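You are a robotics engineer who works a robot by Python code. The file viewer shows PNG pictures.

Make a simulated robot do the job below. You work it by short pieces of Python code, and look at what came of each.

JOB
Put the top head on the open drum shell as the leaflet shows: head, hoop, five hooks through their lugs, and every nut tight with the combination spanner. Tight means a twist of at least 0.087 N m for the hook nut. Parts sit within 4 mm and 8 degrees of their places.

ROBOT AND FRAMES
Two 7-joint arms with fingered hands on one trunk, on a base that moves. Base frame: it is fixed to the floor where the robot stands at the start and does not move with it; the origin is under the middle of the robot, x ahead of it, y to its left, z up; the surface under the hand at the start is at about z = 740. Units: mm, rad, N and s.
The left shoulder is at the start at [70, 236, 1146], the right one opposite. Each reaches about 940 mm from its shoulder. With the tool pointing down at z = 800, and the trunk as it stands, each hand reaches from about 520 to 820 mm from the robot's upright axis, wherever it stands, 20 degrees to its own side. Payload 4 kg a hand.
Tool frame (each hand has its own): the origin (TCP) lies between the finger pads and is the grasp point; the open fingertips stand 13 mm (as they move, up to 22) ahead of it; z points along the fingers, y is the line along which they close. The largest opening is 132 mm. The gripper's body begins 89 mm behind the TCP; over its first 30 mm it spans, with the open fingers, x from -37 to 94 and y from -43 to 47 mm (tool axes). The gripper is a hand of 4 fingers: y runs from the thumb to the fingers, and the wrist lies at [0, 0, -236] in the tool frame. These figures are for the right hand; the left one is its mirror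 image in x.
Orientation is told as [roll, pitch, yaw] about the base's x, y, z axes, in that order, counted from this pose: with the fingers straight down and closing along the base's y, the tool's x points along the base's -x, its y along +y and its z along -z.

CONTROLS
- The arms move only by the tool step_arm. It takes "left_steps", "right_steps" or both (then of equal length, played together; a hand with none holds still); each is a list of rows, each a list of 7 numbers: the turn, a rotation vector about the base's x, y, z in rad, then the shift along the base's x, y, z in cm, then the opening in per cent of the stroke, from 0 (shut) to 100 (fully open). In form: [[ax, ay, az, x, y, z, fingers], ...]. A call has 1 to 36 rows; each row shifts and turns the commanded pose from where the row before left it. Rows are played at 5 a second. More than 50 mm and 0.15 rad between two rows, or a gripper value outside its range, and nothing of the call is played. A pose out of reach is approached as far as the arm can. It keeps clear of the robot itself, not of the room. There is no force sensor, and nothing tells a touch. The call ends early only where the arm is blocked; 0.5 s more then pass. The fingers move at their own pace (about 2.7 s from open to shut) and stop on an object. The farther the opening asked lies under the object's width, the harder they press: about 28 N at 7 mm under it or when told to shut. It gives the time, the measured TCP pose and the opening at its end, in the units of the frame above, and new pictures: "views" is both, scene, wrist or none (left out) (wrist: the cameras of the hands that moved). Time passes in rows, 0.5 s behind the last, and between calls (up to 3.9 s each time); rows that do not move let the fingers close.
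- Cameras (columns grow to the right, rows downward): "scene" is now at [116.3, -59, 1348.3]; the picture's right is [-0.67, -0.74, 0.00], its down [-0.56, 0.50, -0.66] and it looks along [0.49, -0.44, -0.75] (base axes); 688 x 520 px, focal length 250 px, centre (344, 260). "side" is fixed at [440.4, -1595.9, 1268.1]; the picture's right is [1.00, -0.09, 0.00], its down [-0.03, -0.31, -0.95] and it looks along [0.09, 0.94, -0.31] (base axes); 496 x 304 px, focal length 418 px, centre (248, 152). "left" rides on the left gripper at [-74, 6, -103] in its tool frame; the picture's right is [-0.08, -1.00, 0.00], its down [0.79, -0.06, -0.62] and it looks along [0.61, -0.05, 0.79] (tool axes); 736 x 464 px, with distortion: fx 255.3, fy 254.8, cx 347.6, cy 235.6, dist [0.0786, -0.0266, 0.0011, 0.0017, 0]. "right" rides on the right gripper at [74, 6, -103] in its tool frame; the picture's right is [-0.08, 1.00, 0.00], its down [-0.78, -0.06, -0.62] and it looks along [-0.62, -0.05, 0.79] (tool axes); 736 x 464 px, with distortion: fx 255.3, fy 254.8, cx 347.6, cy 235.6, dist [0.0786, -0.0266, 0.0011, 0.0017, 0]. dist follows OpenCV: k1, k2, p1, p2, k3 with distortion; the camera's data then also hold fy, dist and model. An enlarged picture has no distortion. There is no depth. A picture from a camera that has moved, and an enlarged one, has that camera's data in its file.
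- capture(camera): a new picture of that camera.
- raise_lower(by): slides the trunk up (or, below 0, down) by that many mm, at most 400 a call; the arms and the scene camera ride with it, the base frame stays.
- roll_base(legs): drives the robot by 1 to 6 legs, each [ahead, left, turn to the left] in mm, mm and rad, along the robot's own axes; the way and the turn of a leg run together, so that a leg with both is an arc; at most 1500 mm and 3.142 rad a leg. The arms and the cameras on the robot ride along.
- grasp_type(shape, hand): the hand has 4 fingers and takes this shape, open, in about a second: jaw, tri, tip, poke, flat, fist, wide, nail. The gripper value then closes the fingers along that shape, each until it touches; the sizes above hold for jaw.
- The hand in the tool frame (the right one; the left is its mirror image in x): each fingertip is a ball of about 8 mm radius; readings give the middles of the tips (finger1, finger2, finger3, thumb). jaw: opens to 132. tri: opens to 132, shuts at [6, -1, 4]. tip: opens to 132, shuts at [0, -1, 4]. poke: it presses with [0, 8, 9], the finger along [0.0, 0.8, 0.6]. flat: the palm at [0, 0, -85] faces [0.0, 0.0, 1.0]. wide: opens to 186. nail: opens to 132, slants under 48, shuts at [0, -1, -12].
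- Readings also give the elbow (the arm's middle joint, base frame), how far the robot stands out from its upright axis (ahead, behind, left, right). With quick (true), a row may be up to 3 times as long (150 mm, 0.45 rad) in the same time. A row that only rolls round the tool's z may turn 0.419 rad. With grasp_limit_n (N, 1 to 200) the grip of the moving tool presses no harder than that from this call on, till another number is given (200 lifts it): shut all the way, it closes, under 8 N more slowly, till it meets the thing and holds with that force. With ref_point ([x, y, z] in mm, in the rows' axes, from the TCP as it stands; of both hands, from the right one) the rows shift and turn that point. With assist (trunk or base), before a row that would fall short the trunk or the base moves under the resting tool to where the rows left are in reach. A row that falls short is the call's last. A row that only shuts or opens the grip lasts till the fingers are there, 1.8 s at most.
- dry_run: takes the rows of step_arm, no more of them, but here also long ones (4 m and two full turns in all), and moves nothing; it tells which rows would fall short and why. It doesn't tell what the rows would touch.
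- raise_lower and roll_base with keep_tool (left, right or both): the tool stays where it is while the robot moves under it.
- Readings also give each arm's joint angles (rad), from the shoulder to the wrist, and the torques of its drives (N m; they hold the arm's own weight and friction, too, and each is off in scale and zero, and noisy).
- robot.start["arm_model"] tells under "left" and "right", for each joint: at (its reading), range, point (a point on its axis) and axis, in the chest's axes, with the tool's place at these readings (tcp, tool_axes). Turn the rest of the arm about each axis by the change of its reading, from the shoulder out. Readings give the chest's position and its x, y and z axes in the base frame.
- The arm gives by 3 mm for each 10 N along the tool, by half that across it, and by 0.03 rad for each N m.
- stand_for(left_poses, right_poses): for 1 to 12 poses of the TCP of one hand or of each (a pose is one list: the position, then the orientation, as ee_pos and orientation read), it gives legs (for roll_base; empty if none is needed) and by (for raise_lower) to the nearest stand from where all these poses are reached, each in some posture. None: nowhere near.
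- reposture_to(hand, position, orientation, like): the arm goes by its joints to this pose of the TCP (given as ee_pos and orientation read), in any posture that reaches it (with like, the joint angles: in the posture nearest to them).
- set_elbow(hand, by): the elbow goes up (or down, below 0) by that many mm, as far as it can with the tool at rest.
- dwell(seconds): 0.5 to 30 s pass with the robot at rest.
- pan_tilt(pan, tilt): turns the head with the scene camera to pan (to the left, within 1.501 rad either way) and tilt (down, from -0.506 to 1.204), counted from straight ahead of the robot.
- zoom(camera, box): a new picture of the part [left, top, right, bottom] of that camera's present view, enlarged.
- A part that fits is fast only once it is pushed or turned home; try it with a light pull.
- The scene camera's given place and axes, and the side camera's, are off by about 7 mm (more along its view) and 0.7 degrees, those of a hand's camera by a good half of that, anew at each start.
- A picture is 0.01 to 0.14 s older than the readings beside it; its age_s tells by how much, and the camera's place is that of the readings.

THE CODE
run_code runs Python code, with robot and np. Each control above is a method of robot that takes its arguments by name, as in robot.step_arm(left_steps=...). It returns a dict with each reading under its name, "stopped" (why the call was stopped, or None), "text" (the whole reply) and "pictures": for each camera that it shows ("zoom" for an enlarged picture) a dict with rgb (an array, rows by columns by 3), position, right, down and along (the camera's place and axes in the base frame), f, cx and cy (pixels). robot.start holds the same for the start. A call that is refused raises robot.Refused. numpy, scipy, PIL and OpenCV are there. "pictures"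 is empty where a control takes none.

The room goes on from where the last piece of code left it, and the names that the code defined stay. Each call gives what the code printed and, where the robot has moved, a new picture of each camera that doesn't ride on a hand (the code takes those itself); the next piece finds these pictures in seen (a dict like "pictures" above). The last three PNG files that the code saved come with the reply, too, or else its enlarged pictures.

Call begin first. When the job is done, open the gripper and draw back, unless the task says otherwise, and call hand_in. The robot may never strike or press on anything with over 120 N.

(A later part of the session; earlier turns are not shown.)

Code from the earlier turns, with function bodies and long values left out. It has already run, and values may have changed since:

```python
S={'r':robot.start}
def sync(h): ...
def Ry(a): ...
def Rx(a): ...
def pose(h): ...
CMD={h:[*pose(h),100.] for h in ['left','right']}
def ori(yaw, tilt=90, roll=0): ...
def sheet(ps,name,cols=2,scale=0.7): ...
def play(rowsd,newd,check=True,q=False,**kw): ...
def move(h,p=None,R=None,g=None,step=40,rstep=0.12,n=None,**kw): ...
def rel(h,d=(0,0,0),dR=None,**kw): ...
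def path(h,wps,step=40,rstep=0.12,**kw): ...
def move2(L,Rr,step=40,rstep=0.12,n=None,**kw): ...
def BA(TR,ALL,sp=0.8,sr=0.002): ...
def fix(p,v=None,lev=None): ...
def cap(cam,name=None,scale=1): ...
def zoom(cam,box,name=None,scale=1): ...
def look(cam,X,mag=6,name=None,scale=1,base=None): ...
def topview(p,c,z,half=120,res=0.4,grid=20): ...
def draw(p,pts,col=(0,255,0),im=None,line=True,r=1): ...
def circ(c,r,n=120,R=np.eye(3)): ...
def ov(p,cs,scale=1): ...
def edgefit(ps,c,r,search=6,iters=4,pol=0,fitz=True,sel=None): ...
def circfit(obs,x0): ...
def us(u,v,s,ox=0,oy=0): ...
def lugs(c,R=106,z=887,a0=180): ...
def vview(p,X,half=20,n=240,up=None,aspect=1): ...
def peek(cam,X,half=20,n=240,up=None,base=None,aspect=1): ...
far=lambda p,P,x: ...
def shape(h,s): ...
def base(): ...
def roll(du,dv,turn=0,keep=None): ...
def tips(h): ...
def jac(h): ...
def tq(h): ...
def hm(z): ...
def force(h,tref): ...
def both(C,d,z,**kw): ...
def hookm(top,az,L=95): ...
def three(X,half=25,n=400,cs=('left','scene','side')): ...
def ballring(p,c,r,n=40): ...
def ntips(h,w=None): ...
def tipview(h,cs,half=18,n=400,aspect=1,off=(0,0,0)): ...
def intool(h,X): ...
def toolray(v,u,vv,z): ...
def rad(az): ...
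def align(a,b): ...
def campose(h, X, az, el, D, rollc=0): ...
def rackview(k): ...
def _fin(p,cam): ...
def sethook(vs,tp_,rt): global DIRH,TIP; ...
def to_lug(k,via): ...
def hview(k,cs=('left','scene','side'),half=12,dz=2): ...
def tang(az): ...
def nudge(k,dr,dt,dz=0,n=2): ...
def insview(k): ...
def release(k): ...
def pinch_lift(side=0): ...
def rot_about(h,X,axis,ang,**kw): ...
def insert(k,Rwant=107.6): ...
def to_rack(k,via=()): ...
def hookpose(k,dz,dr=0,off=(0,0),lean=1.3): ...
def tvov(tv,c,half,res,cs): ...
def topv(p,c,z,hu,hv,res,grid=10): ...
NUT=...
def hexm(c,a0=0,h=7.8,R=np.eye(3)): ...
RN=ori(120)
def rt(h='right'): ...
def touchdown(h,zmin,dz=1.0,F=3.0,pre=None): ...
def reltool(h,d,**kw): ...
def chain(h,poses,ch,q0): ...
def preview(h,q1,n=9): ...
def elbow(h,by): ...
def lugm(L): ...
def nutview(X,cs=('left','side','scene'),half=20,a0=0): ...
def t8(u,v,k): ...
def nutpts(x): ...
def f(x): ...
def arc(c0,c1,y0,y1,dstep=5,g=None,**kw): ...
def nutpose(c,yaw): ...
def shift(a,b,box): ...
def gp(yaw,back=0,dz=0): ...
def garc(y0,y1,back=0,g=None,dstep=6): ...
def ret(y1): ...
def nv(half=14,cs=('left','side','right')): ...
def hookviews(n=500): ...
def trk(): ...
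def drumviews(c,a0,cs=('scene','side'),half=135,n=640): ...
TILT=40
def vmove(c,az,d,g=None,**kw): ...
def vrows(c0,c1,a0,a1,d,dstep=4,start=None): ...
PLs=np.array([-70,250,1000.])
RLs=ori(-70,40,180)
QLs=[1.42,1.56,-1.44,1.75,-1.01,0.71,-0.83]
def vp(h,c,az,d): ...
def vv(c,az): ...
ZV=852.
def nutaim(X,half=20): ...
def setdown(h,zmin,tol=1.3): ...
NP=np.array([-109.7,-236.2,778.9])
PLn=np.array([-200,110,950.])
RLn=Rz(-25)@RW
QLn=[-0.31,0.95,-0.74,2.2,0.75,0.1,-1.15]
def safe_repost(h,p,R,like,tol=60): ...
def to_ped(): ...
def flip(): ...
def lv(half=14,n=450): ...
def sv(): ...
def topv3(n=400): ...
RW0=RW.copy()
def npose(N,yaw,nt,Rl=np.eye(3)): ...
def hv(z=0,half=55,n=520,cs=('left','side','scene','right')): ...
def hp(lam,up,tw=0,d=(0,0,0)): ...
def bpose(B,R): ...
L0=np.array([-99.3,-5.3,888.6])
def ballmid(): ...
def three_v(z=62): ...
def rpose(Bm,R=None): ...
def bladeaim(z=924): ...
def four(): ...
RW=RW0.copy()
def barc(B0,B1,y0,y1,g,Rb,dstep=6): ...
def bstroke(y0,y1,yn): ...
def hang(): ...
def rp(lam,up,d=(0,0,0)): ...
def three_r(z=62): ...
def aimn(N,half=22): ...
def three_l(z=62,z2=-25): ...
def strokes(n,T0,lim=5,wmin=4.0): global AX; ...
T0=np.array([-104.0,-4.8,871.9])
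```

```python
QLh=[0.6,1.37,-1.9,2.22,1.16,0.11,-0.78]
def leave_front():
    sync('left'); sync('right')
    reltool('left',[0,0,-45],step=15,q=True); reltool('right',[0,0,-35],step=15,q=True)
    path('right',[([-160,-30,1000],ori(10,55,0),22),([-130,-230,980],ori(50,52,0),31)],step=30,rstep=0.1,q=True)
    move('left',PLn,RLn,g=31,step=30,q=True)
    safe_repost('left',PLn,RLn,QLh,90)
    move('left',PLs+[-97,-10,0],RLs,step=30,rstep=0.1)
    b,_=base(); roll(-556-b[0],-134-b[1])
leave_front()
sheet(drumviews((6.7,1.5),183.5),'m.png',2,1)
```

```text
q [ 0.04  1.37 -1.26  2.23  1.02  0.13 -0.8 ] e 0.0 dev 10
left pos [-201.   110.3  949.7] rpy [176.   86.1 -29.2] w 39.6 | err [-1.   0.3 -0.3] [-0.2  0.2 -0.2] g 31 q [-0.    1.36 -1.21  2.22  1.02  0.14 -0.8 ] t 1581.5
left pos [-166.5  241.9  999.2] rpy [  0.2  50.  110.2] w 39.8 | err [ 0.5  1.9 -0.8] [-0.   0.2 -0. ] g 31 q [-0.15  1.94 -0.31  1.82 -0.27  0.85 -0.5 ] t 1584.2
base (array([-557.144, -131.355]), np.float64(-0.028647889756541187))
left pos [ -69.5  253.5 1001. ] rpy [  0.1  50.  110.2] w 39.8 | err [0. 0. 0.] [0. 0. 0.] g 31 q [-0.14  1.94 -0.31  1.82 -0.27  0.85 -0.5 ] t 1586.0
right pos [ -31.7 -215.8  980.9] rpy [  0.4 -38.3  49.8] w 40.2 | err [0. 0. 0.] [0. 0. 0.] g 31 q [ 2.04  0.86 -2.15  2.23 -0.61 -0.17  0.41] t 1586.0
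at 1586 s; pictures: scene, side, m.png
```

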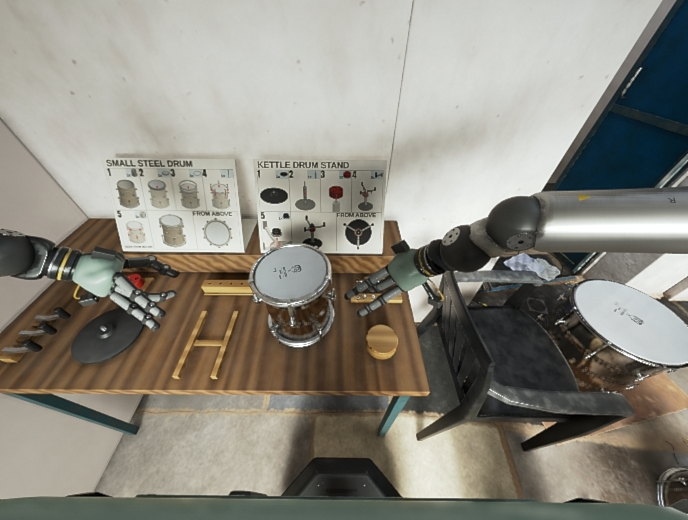

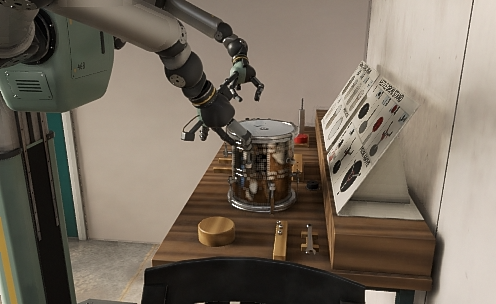

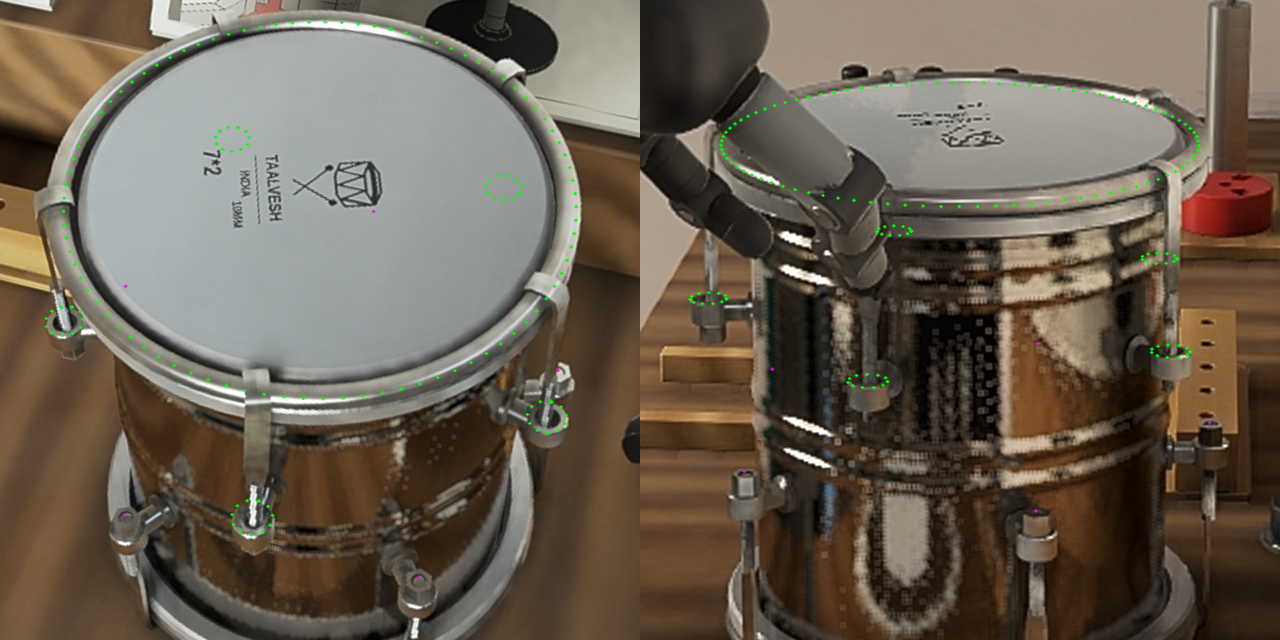

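```python
def turn_once(c0,c1,az0,az1,first=False):
    global ZV
    ZV=852.
    if first: vmove(c0,az0,70,31,step=30,rstep=0.1,grasp_limit_n=200,q=True)
    vmove(c0,az0,8,31,step=12,q=True); vmove(c0,az0,-10,n=5,q=True); ZV=854.; vmove(c0,az0,-13.5,n=2,q=True)
    A=vv(c0,az0)
    o,nw=vrows(c0,c1,az0,az1,-13.5,dstep=2); play(o,nw,q=True)
    B=vv(c1,az1)
    ZV=852.; vmove(c1,az1,-8,n=2,q=True); vmove(c1,az1,4,n=5,q=True); vmove(c1,az1,45,step=15,q=True)
    return A+B
def vback(c,a0,a1,d=45):
    o,nw=vrows(c,c,a0,a1,d,dstep=6); play(o,nw,q=True)
safe_repost('left',PLs,RLs,QLs,90)
C=np.array([6.5,1.8]); C1=np.array([2.5,2.6])
ims=turn_once(C,C1,111.5,74,first=True); vback(C1,74,110)
sheet(ims,'v.png',2,0.7)
sheet(drumviews((5,2),183.5-36.5,n=500),'m.png',2,1)
```

```text
q [ 1.22  1.57 -1.25  1.77 -0.99  0.7  -0.81] e 0.0 dev 45
left pos [ -70.9  250.3 1001.4] rpy [ -0.1  50.2 110.2] w 39.8 | err [-0.9  0.3  1.4] [-0.2 -0.1  0.2] g 31 q [ 0.68  1.58 -0.71  1.78 -0.98  0.72 -0.81] t 1589.5
at 1608 s; pictures: scene, side, v.png, m.png
```

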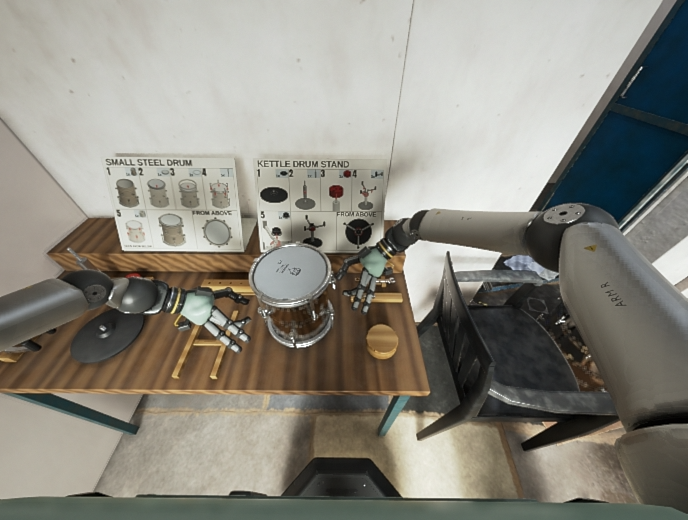

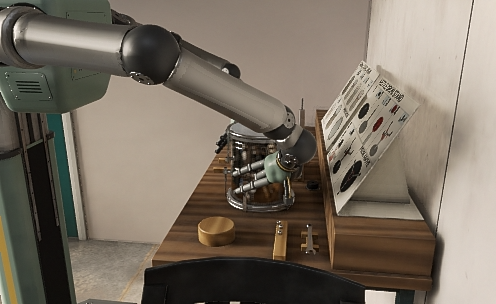

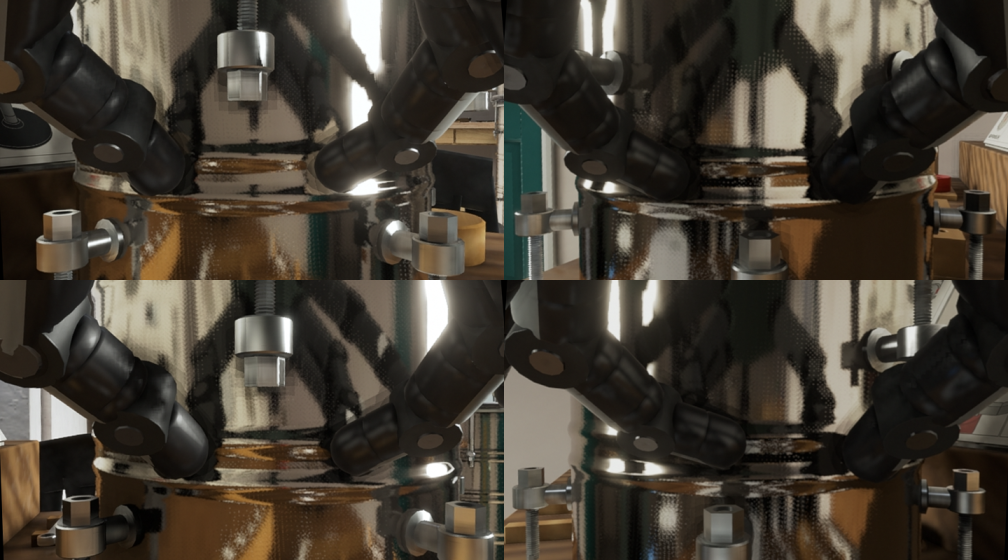

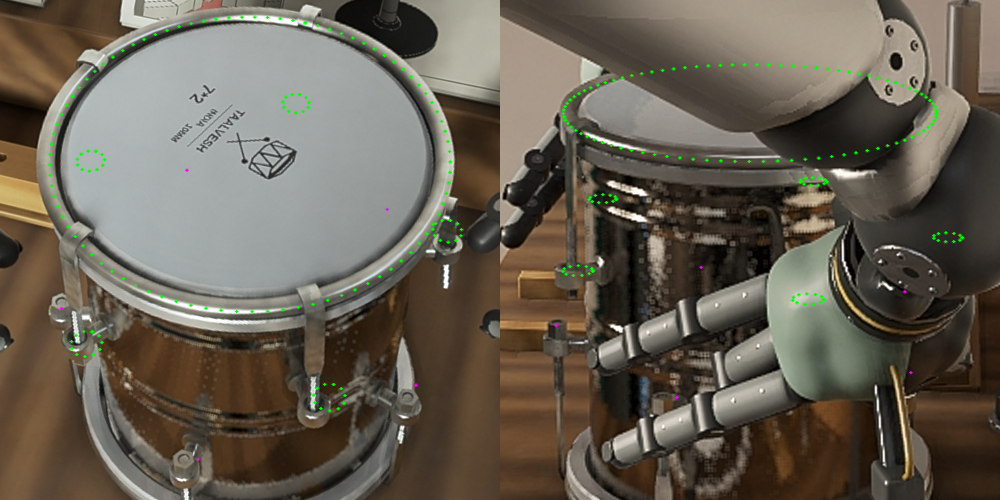

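```python
def handviews(c,a0,az):
    Ls=lugs(c,106.3,888.6,a0); Lb=lugs(c,106.3,835,a0+36)
    return [ov(peek(h,np.r_[c,860]+rad(az+(0 if h=='left' else 180))*88,55,400,aspect=1.9),[*[circ(L,7.75,12) for L in Ls],*[circ(L,5.5,12) for L in Lb]]) for h in ('left','right')]
sheet(handviews(np.array([1,3.]),145,110),'m.png',2,1)
```

```text
at 1608 s; pictures: m.png
```

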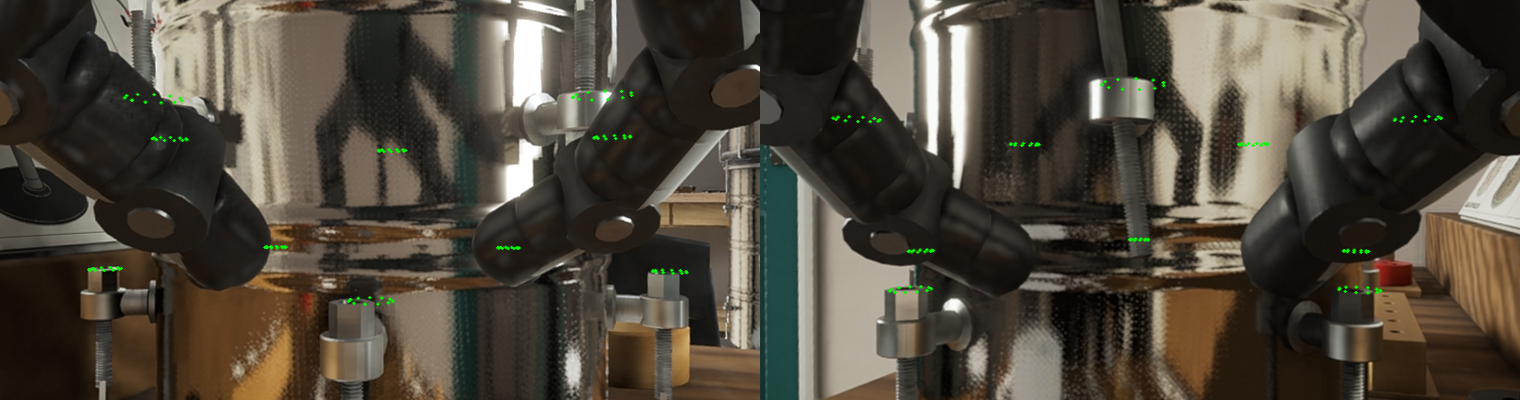

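```python
MODE={'left':'shut','right':'V'}
def vp(h,c,az,d):
    a=az if h=='left' else az+180
    R=ori(a+180,TILT,180 if h=='left' else 0); sh=MODE[h]=='shut'
    return np.array([c[0],c[1],ZV+(2.5 if sh else 0)])+rad(a)*((97.5 if sh else 92)+d)-R@np.array([0,-1,4.4]),R
def vmove(c,az,d,g=None,**kw):
    gs={h:(0 if MODE[h]=='shut' else 31) for h in MODE}
    return move2((*vp('left',c,az,d),gs['left']),(*vp('right',c,az,d),gs['right']),**kw)
C=np.array([1.9,3.3]); C1=np.array([4.0,2.6]); ZV=852.
vmove(C,107,45,n=8,grasp_limit_n=200,q=True)
vmove(C,107,8,step=12,q=True); tl,tr=tq('left'),tq('right')
for d in (0,-5,-10):
    vmove(C,107,d,n=2,q=True); print(d,force('left',tl).round(1),force('right',tr).round(1),S['r']['left_grip_width'],S['r']['right_grip_width'])
ZV=854.; vmove(C,107,-13,n=2); A=vv(C,107)
o,nw=vrows(C,C,107,97,-13,dstep=2); play(o,nw)
sheet(A+vv(C,97),'v.png',2,0.8)
```

```text
0 [ 1.   0.  -1.1] [ 0.5 -4.   1.6] 0.1 42.1
-5 [-1.6  7.   1.3] [  1.9 -12.1   1.8] 0.1 42.4
-10 [-4.5 16.2  1.1] [  4.3 -21.6   1.8] 0.1 42.5
left pos [-27.2  99.3 855.6] rpy [  0.3  49.3 107.9] w 0.1 | err [-2.4 12.3 -3.7] [0.6 0.4 0.7] g 0 q [ 0.92  1.23 -1.24  1.78 -0.72  0.35 -0.74] t 1615.5
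right pos [ 27.7 -89.9 855.1] rpy [  0.6 -49.2 106.3] w 40.3 | err [  2.7 -14.1  -1.7] [-0.9  0.1 -0.3] g 31 q [ 1.56  0.34 -2.13  1.22 -0.33  0.79 -0.57] t 1615.5
left pos [-10.9 104.3 856.8] rpy [ 0.3 49.  98.4] w 0.1 | err [-1.1 13.9 -2.5] [0.9 0.3 1.1] g 0 q [ 1.05  1.11 -1.3   1.57 -0.9   0.5  -0.95] t 1617.0
right pos [ 13.4 -91.6 853.3] rpy [  0.6 -49.1  96.9] w 40.4 | err [  2.5 -13.   -3.5] [-0.9  0.3  0.3] g 31 q [ 1.57  0.45 -2.12  1.44 -0.27  0.55 -0.44] t 1617.0
at 1617 s; pictures: scene, side, v.png
```

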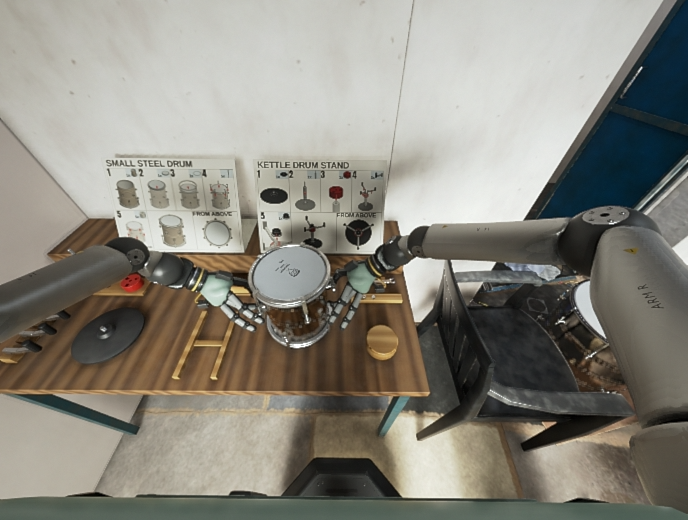

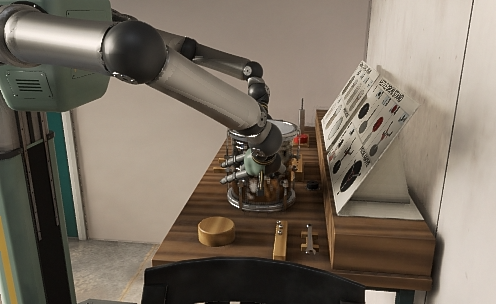

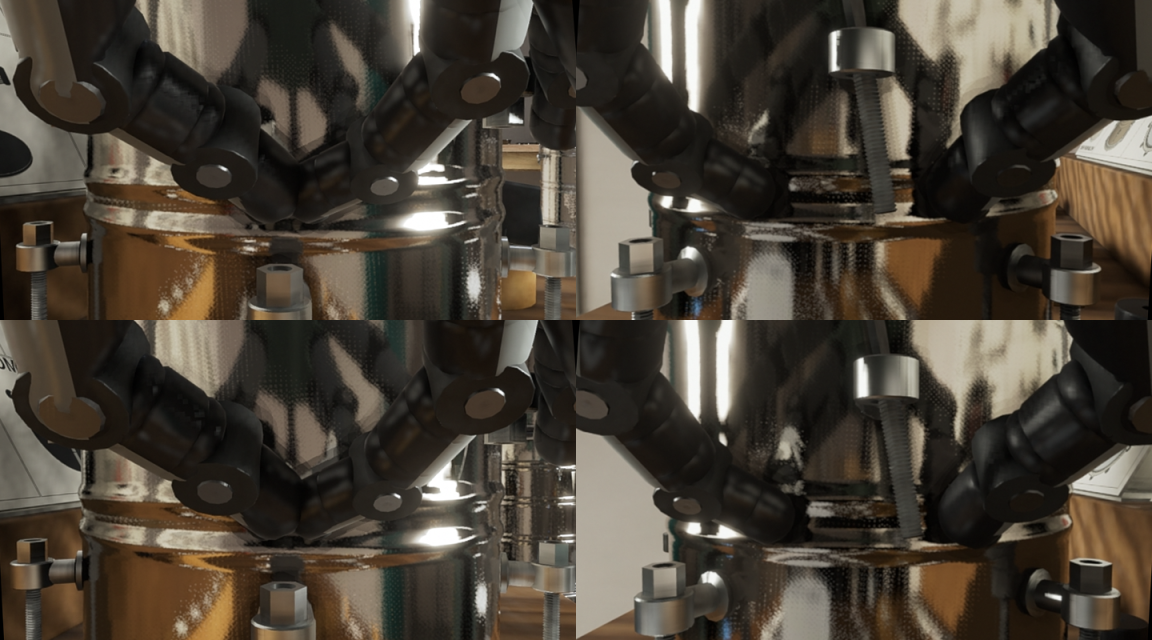

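```python
o,nw=vrows(C,C1+[-2,0],97,72.5,-13,dstep=2); play(o,nw); A=vv(C1,72.5)
C1=C1+[-2,0]
ZV=852.; vmove(C1,72.5,-8,n=2,q=True); vmove(C1,72.5,4,n=5,q=True); vmove(C1,72.5,45,step=15,q=True)
vback(C1,72.5,108)
sheet(A,'v.png',2,0.7)
sheet(handviews(np.array([3.4,2.6]),180.6,108),'m.png',2,1)
```

```text
left pos [ 30.8  99.5 856.4] rpy [ 0.6 49.1 73.5] w 0.1 | err [ 3.3 12.8 -2.9] [1.  0.1 0.6] g 0 q [ 1.45  0.61 -1.89  0.84 -1.24  1.03 -1.61] t 1620.1
right pos [-24.8 -87.9 852.8] rpy [ -0.1 -49.   72.1] w 42.1 | err [ -1.1 -12.2  -4. ] [-0.9  0.3 -0.4] g 31 q [ 1.5   0.63 -2.04  1.87 -0.23 -0.1  -0.19] t 1620.1
at 1626 s; pictures: scene, side, v.png, m.png
```

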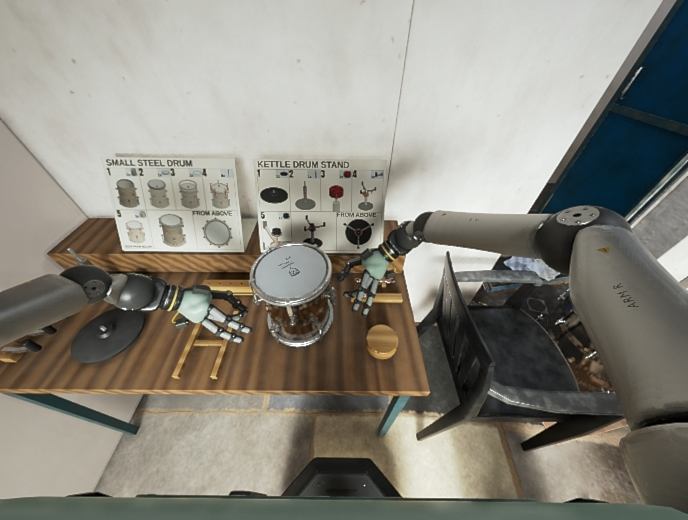

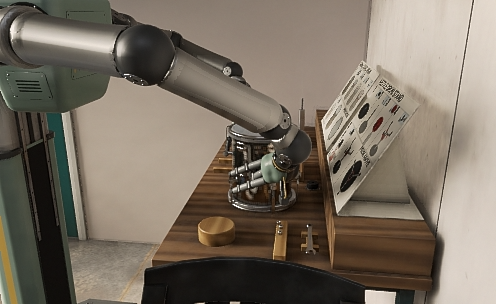

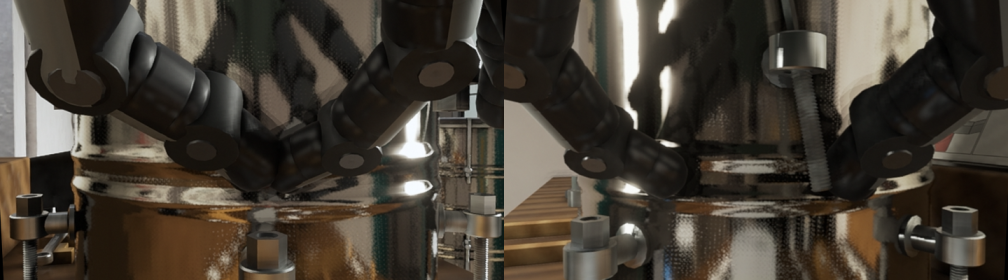

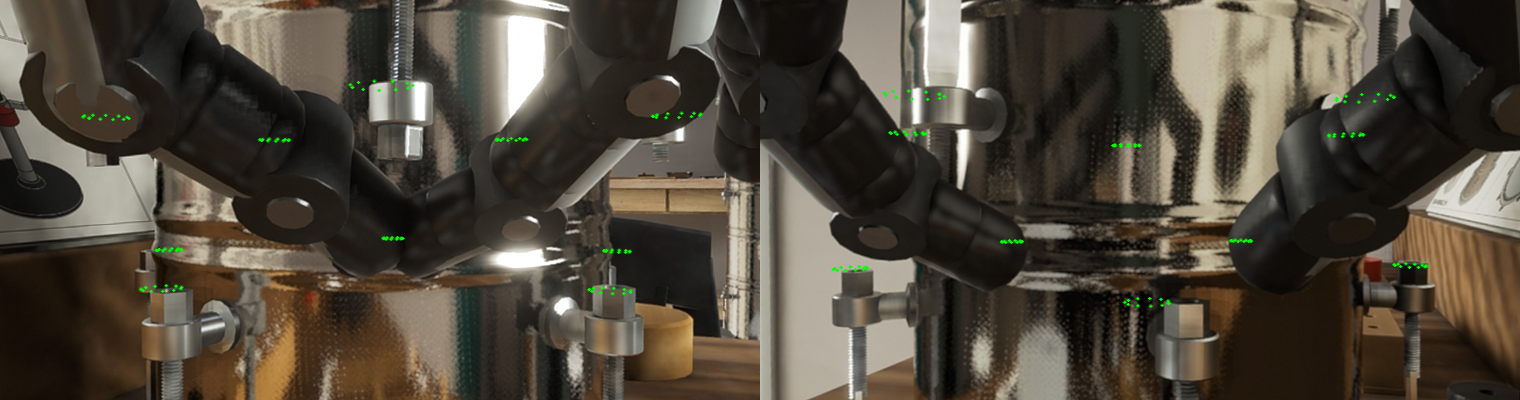

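```python
def to_nut(k):
    move('left',PLs,RLs,g=31,step=30,q=True)
    path('right',[([55,-205,890],ori(108,55,0),None),([66,min(-215,NUT[k][1]),850],RN,None)],step=25,rstep=0.1,q=True)
    shape('right','nail'); move('right',g=15,n=8,q=True)
    move('right',NUT[k]+[-0.6,-1.7,12],step=20)
k=2; to_nut(k)
sheet(nutaim(NUT[k]),'m.png',3,0.9)
```

```text
right pos [  72.2 -231.   770.2] rpy [  0.   -0.2 120. ] w 19.5 | err [-1.5  0.3 -1.4] [0.2 0.1 0. ] g 15 q [ 1.59  0.13 -2.2   1.07 -1.01  0.3  -1.07] t 1637.6
at 1638 s; pictures: scene, side, m.png
```

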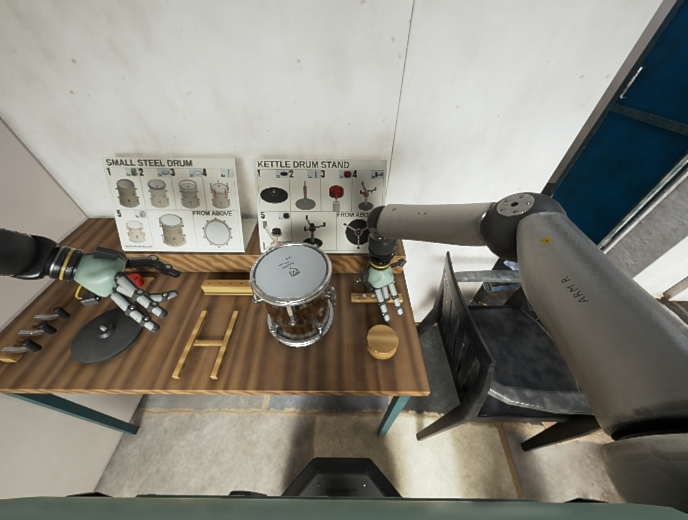

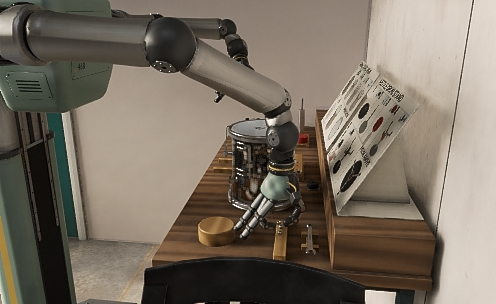

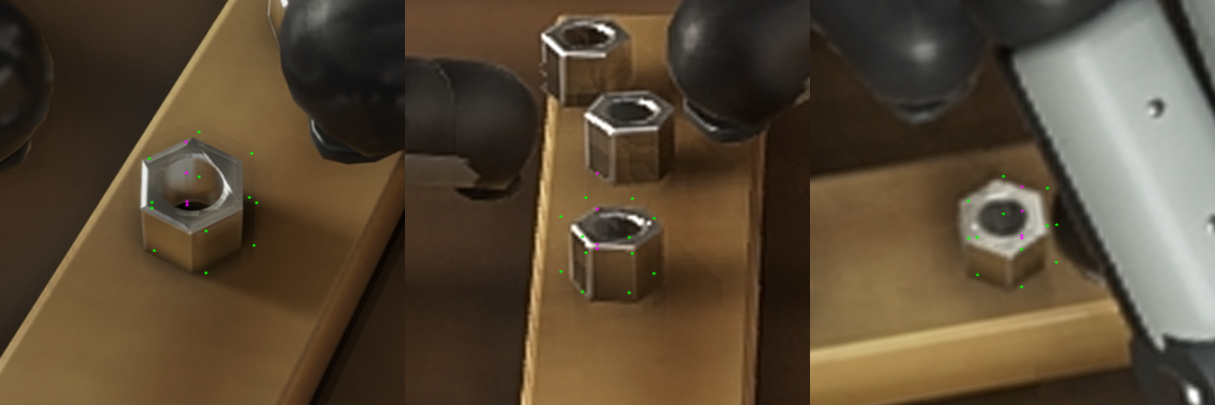

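```python
def pick_nut(k,corr):
    rel('right',[corr[0],corr[1],-14],n=3,q=True); setdown('right',750.5); rel('right',[0,0,0.5],n=1,q=True)
    move('right',g=0,n=4,grasp_limit_n=5); rel('right',[0,0,16],n=3)
    p,R=pose('right'); return nutaim(p+[0.5,0.5,7.5])[:2]
def place_nut():
    p=CMD['right'][0]
    path('right',[([p[0],p[1],800],None,None),([-111,-239.5,800],None,None),([-111,-239.5,775],None,None,4)],step=25)
    setdown('right',771)
    rel('right',[0,0,1],n=1,q=True); move('right',g=15,n=5,q=True); rel('right',[0,0,25],n=3,q=True)
    return [ov(v,[hexm(NP,0)]) for v in (peek('right',NP,14,450),peek('side',NP,14,450))]
a=pick_nut(k,(1.5,0.9)); w=S['r']['right_grip_width']
if 4<w<9: a+=place_nut()
sheet(a,'m.png',4,0.75)
```

```text
z 756.6 755.2 f 1.3 | z 755.6 753.9 f 1.8 | z 754.6 752.8 f 0.2 | z 753.6 752.0 f 0.9 | z 752.6 751.0 f 1.4 | z 751.6 750.8 f 3.5 | z 750.6 750.5 f 5.6 | 
right pos [  75.8 -231.2  749.3] rpy [ -0.1  -0.1 120. ] w 7.7 | err [ 0.6 -0.8 -1.8] [ 0.2 -0.   0. ] g 0 q [ 1.55  0.11 -2.21  1.01 -0.99  0.3  -1.09] t 1643.3
right pos [  74.1 -231.1  764.9] rpy [ -0.1  -0.1 120. ] w 6.0 | err [-1.1 -0.7 -2.2] [ 0.2 -0.   0. ] g 0 q [ 1.58  0.12 -2.2   1.05 -1.01  0.3  -1.08] t 1644.4
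right pos [-111.4 -241.   774.3] rpy [  0.    0.  120.1] w 6.0 | err [-0.4 -1.5 -0.7] [0.  0.  0.1] g 0 q [ 1.62  0.42 -2.12  1.89 -1.05 -0.11 -0.67] t 1647.8
z 774.0 773.4 f 0.3 | z 773.0 772.2 f 5.4 | z 772.0 772.1 f 4.8 | z 771.0 771.8 f 6.8 |
at 1653 s; pictures: scene, side, m.png
```

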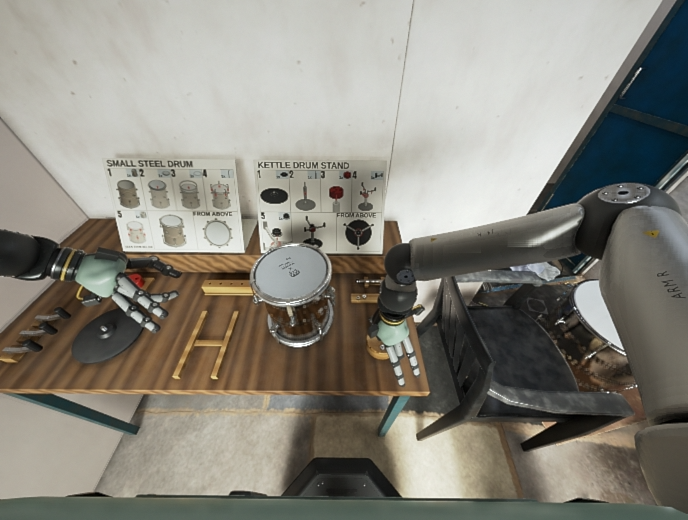

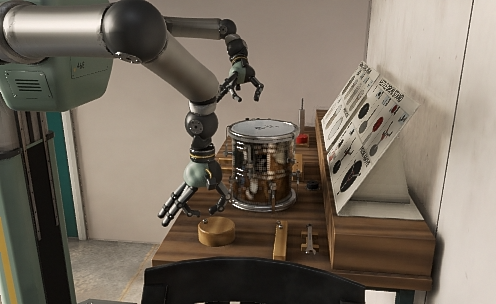

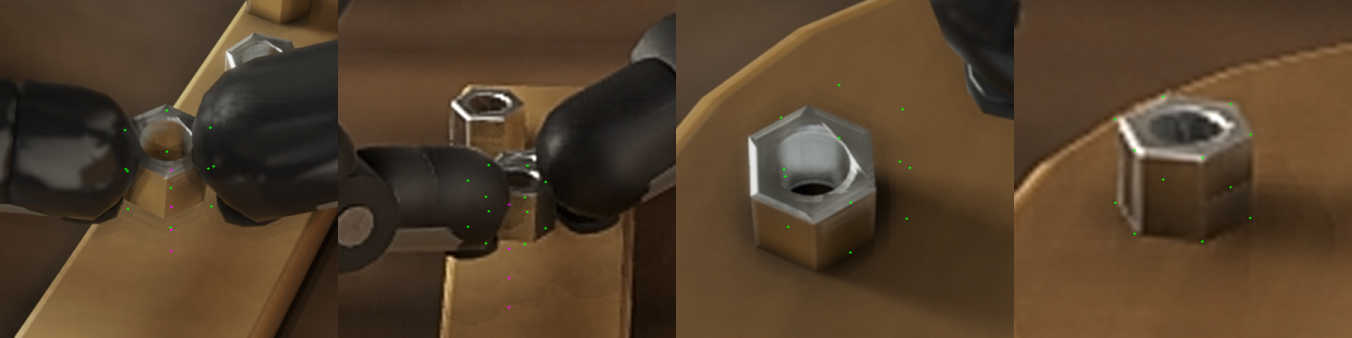

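```python
def go_front():
    rel('right',[0,0,60],step=30,q=True)
    move('right',[-40,-260,930],ori(100,80),g=22,step=30,q=True); move('right',[10,-290,1030],ori(55,55),step=30,rstep=0.1,q=True)
    shape('right','tip'); move('right',g=4,n=8,q=True,grasp_limit_n=30)
    b,_=base(); roll(-654-b[0],-146-b[1])
    move('left',PLn,RLn,g=15,step=30,rstep=0.1,q=True); safe_repost('left',PLn,RLn,QLn,90)
    move('left',[-175,0,880],RW,step=30)
def lugviews():
    V=[ov(peek(c,L0+[0,0,-8],16,400),lugm(L0)) for c in ('left','side')]
    return V+[ov(peek(c,L0+[0,0,30],55,400),[[L0+[0,0,z] for z in range(-20,80,10)]]) for c in ('left','side')]
NP=np.array([-110.2,-237.5,778.9]); L0=np.array([-100.2,-4.8,888.6])
go_front(); sheet(lugviews(),'m.png',4,1)
to_ped(); vs,o=nutview(NP); print(intool('left',NP).round(1)); sheet(o,'n.png',3,1)
```

```text
base (array([-655.858, -149.587]), np.float64(-0.028647889756541187))
left pos [-166.9  235.3  998.7] rpy [  0.1  50.  110. ] w 41.0 | err [0. 0. 0.] [0. 0. 0.] g 31 q [ 1.08  1.57 -1.1   1.77 -1.    0.71 -0.82] t 1664.7
right pos [ -86.9 -305.1 1028.1] rpy [  0.1 -35.1  54.9] w 6.6 | err [0. 0. 0.] [0. 0. 0.] g 4 q [ 1.85  1.03 -1.73  2.02 -0.96  0.12  0.11] t 1664.7
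q [-0.28  1.33 -0.89  2.23  0.92  0.15 -0.82] e 0.0 dev 11
left pos [-199.4  109.3  949.6] rpy [176.   86.1 -29.2] w 20.6 | err [ 0.6 -0.7 -0.4] [-0.2  0.2 -0.2] g 15 q [-0.3   1.34 -0.87  2.23  0.92  0.16 -0.81] t 1670.5
left pos [-175.4    1.   879.4] rpy [-178.4   86.2    1.6] w 20.6 | err [-0.4  1.  -0.6] [ 0.1  0.2 -0. ] g 15 q [-0.2   0.52 -0.98  2.04  1.06  0.02 -1.45] t 1672.5
left pos [-127.3 -207.6  820.6] rpy [ -3.7 -85.9 -56.1] w 20.6 | err [ 0.4 -0.3 -0.7] [-0.1  0.2  0.2] g 15 q [ 0.17  0.48 -0.76  1.67 -0.28  0.17  1.98] t 1679.1
left pos [-110.8 -233.2  793.3] rpy [ -2.5 -85.8 -57.4] w 20.6 | err [1.2 0.3 0.1] [0.1 0.3 0.1] g 15 q [ 0.22  0.39 -0.8   1.51 -0.28  0.22  1.93] t 1681.1
[14.1 -1.6  5.1]
at 1681 s; pictures: scene, side, m.png, n.png
```

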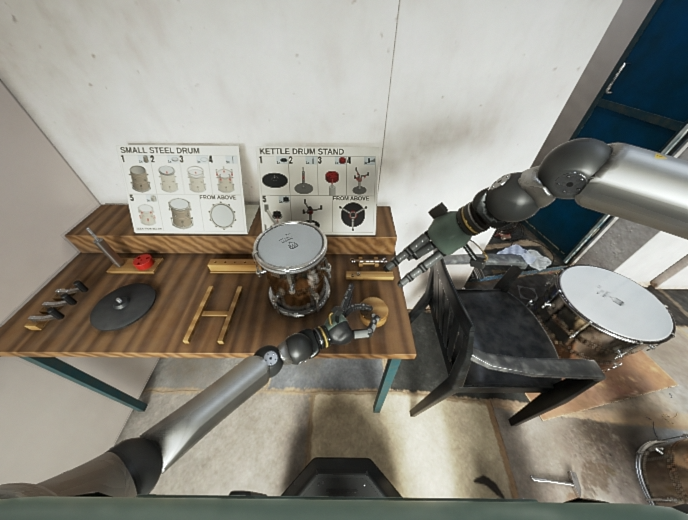

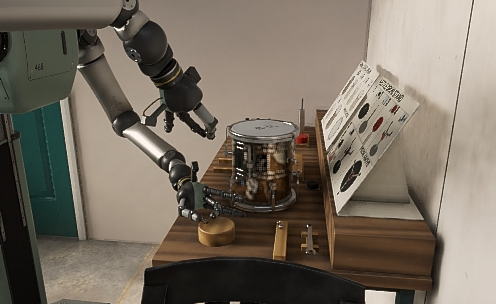

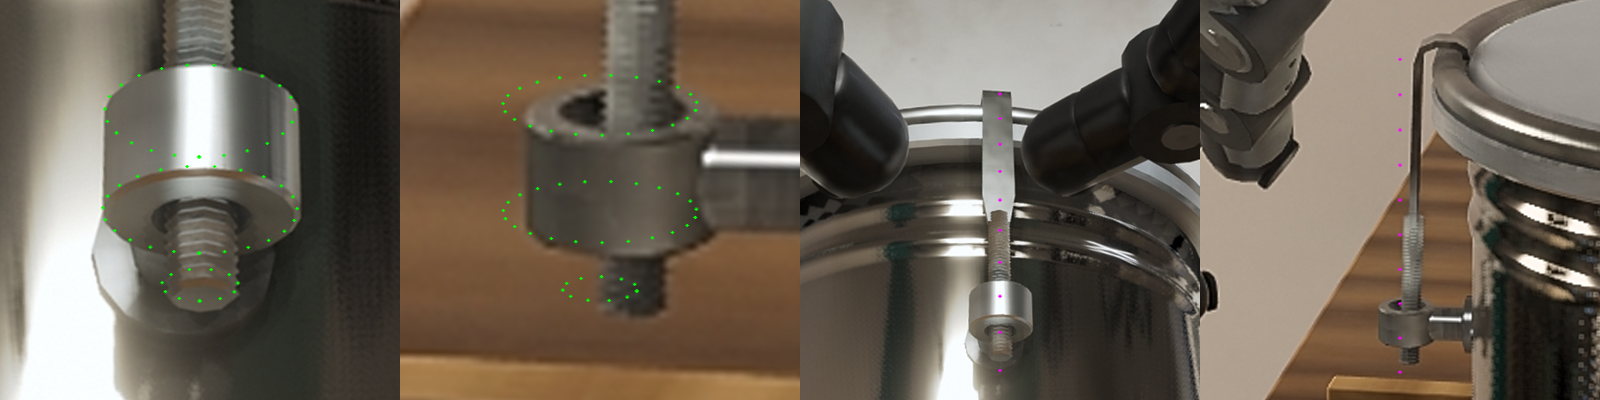

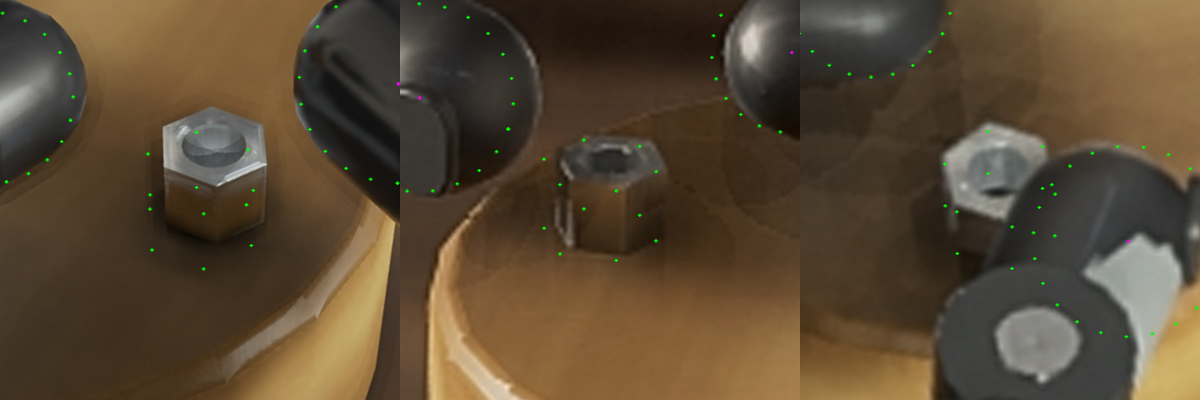

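```python
reltool('left',[0,-2.3,2.2],n=1,q=True)
p=CMD['left'][0].copy(); p[2]=786; move('left',p,n=3,q=True)
setdown('left',782.5)
vs,o1=nutview(NP); sheet(o1,'n.png',3,0.9)
```

```text
z 785.0 784.6 f 0.9 | z 784.0 784.2 f 0.7 | z 783.0 784.4 f 2.0 |
at 1684 s; pictures: scene, side, n.png
```

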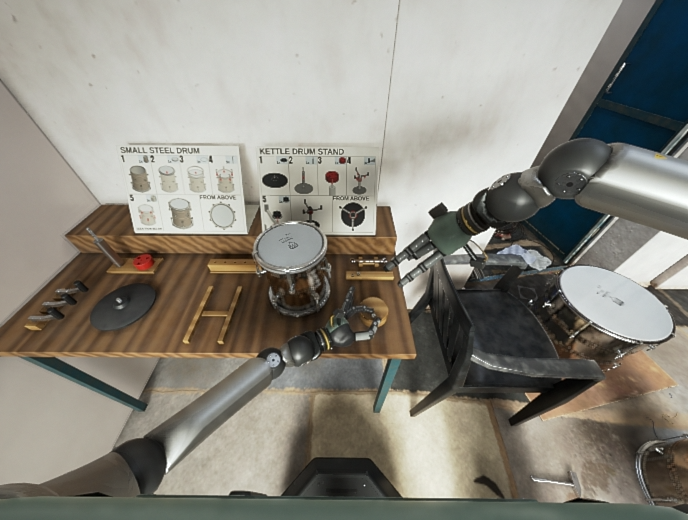

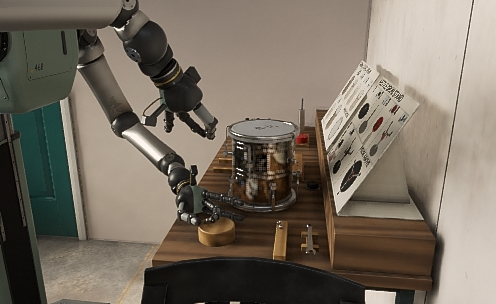

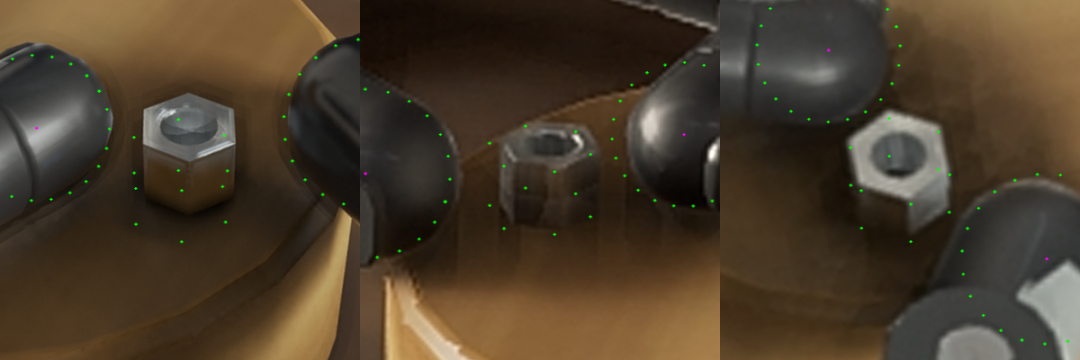

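```python
def grab_flip():
    move('left',g=0,n=3,grasp_limit_n=5,q=True); move('left',g=0,n=4,q=True); rel('left',[0,0,14],n=4)
    F=np.array(S['r']['left_fingertips']); gap=F[1,1]-F[3,1]-17.3; print('gap %.1f'%gap)
    p,R=pose('left'); Xn=p+R@np.array([3.5,-1.5,5]); a=[ov(peek('left',Xn,14,400),[hexm(Xn,0)])]
    if gap<3: return a
    flip(); move('left',[-135,-2,862],RW,step=15)
    p,R=pose('left'); Xn=p+R@np.array([3.5,-1.4,5])
    return a+[ov(peek(c,Xn,14,400),[hexm(Xn,0)]) for c in ('left','side','scene')]
sheet(grab_flip(),'m.png',4,1)
```

```text
left pos [-113.2 -237.1  795.6] rpy [ -2.6 -85.7 -57.3] w 3.7 | err [-0.3 -0.6 -1.4] [0.1 0.3 0. ] g 0 q [ 0.23  0.39 -0.82  1.53 -0.26  0.21  1.95] t 1687.7
gap 4.8
left pos [-173.1   -9.4  874.8] rpy [-178.6   86.1    1.6] w 3.7 | err [ 1.9  0.6 -0.2] [0.1 0.1 0.2] g 0 q [-0.2   0.48 -0.98  2.01  1.06  0.04 -1.46] t 1694.4
[[-22.6  90.4  -2.8]
 [ -0.6  10.5   6. ]
 [ 23.   91.1  -3.4]
 [  0.3 -11.6   3.6]]
left pos [-132.6   -2.1  863.2] rpy [179.4  86.   -0.1] w 3.7 | err [ 2.4 -0.1  1.2] [-0.   0.   0.5] g 0 q [-0.12  0.48 -0.95  1.9   1.01 -0.01 -1.37] t 1695.5
at 1695 s; pictures: scene, side, m.png
```

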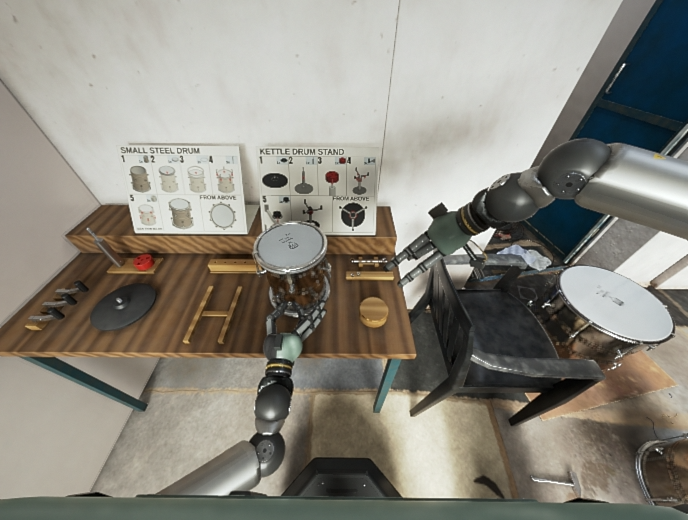

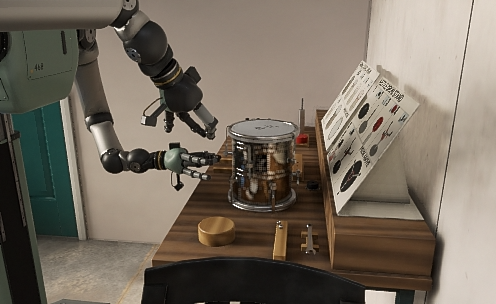

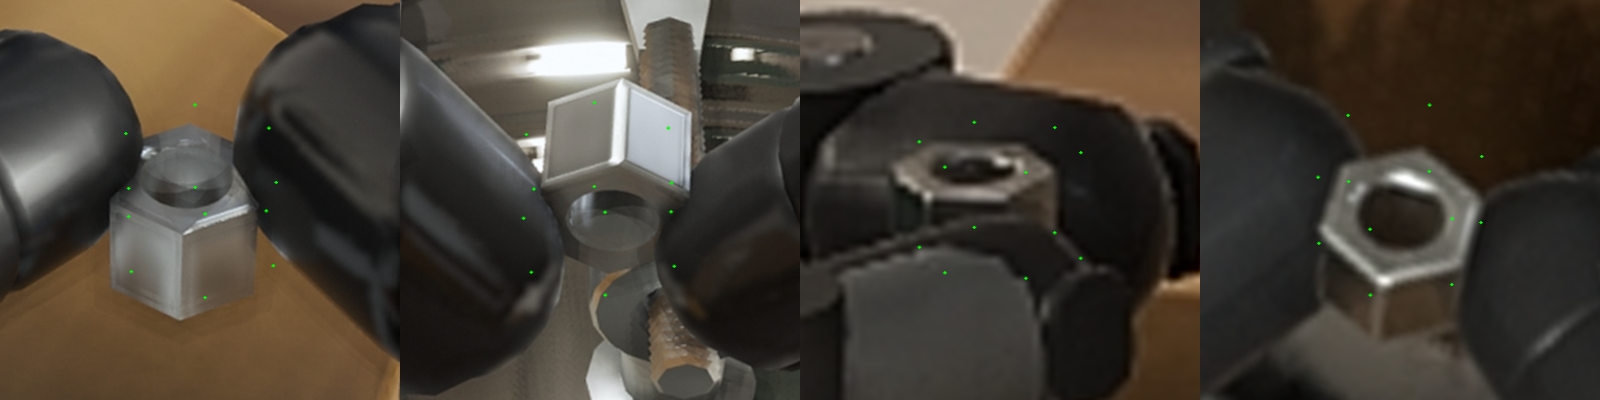

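```python
def vstop(Bm):
    path('right',[([-150,-120,1020],ori(25,55,0),4),([-150,-20,995],ori(5,55,0),4),(*rpose(Bm+[-25,0,30]),4),(*rpose(Bm+[-10,0,6]),4),(*rpose(Bm+[-3,0,0]),4,3)],step=25,rstep=0.1)
L0=np.array([-98.8,-5.2,888.6]); ROD=np.array([-97.5,-5.2,871.5]); NT=np.array([3.5,-0.3,3.0]); RW=Rx(-2)@Ry(2)@RW0
Bm=np.array([-104.0,-8.0,930.]); vstop(Bm)
c=ROD+[-1.9,-0.3,-7.2]; YA,YB=-19,35
path('left',[(*nutpose(c+[-20,6,0],YA),0),(*nutpose(c+[-6,2,0],YA),0,3),(*nutpose(c,YA),0,3)])
def lv(half=14,n=400): 
    p,R=pose('left'); Xn=p+R@NT; print('nut',Xn.round(1))
    return [peek(k,ROD,half,n) for k in ('left','side','right')]
sheet(bladeaim(930)+lv(),'m.png',3,1)
```

```text
right pos [-110.6   -7.8  933.8] rpy [ -0.2 -34.8   0.4] w 6.5 | err [-1.1 -0.8  0.2] [-0.1  0.2  0.3] g 4 q [ 1.94 -0.29 -2.01  1.59 -1.2  -0.24  1.88] t 1699.9
left pos [-102.5   -4.2  859.8] rpy [133.  87. -66.] w 3.7 | err [ 0.7 -0.  -1. ] [-0.2  0.   0. ] g 0 q [-0.01  0.73 -0.92  1.91  0.68 -0.01 -1.04] t 1702.7
nut [-99.7  -4.7 863.4]
at 1703 s; pictures: scene, side, m.png
```

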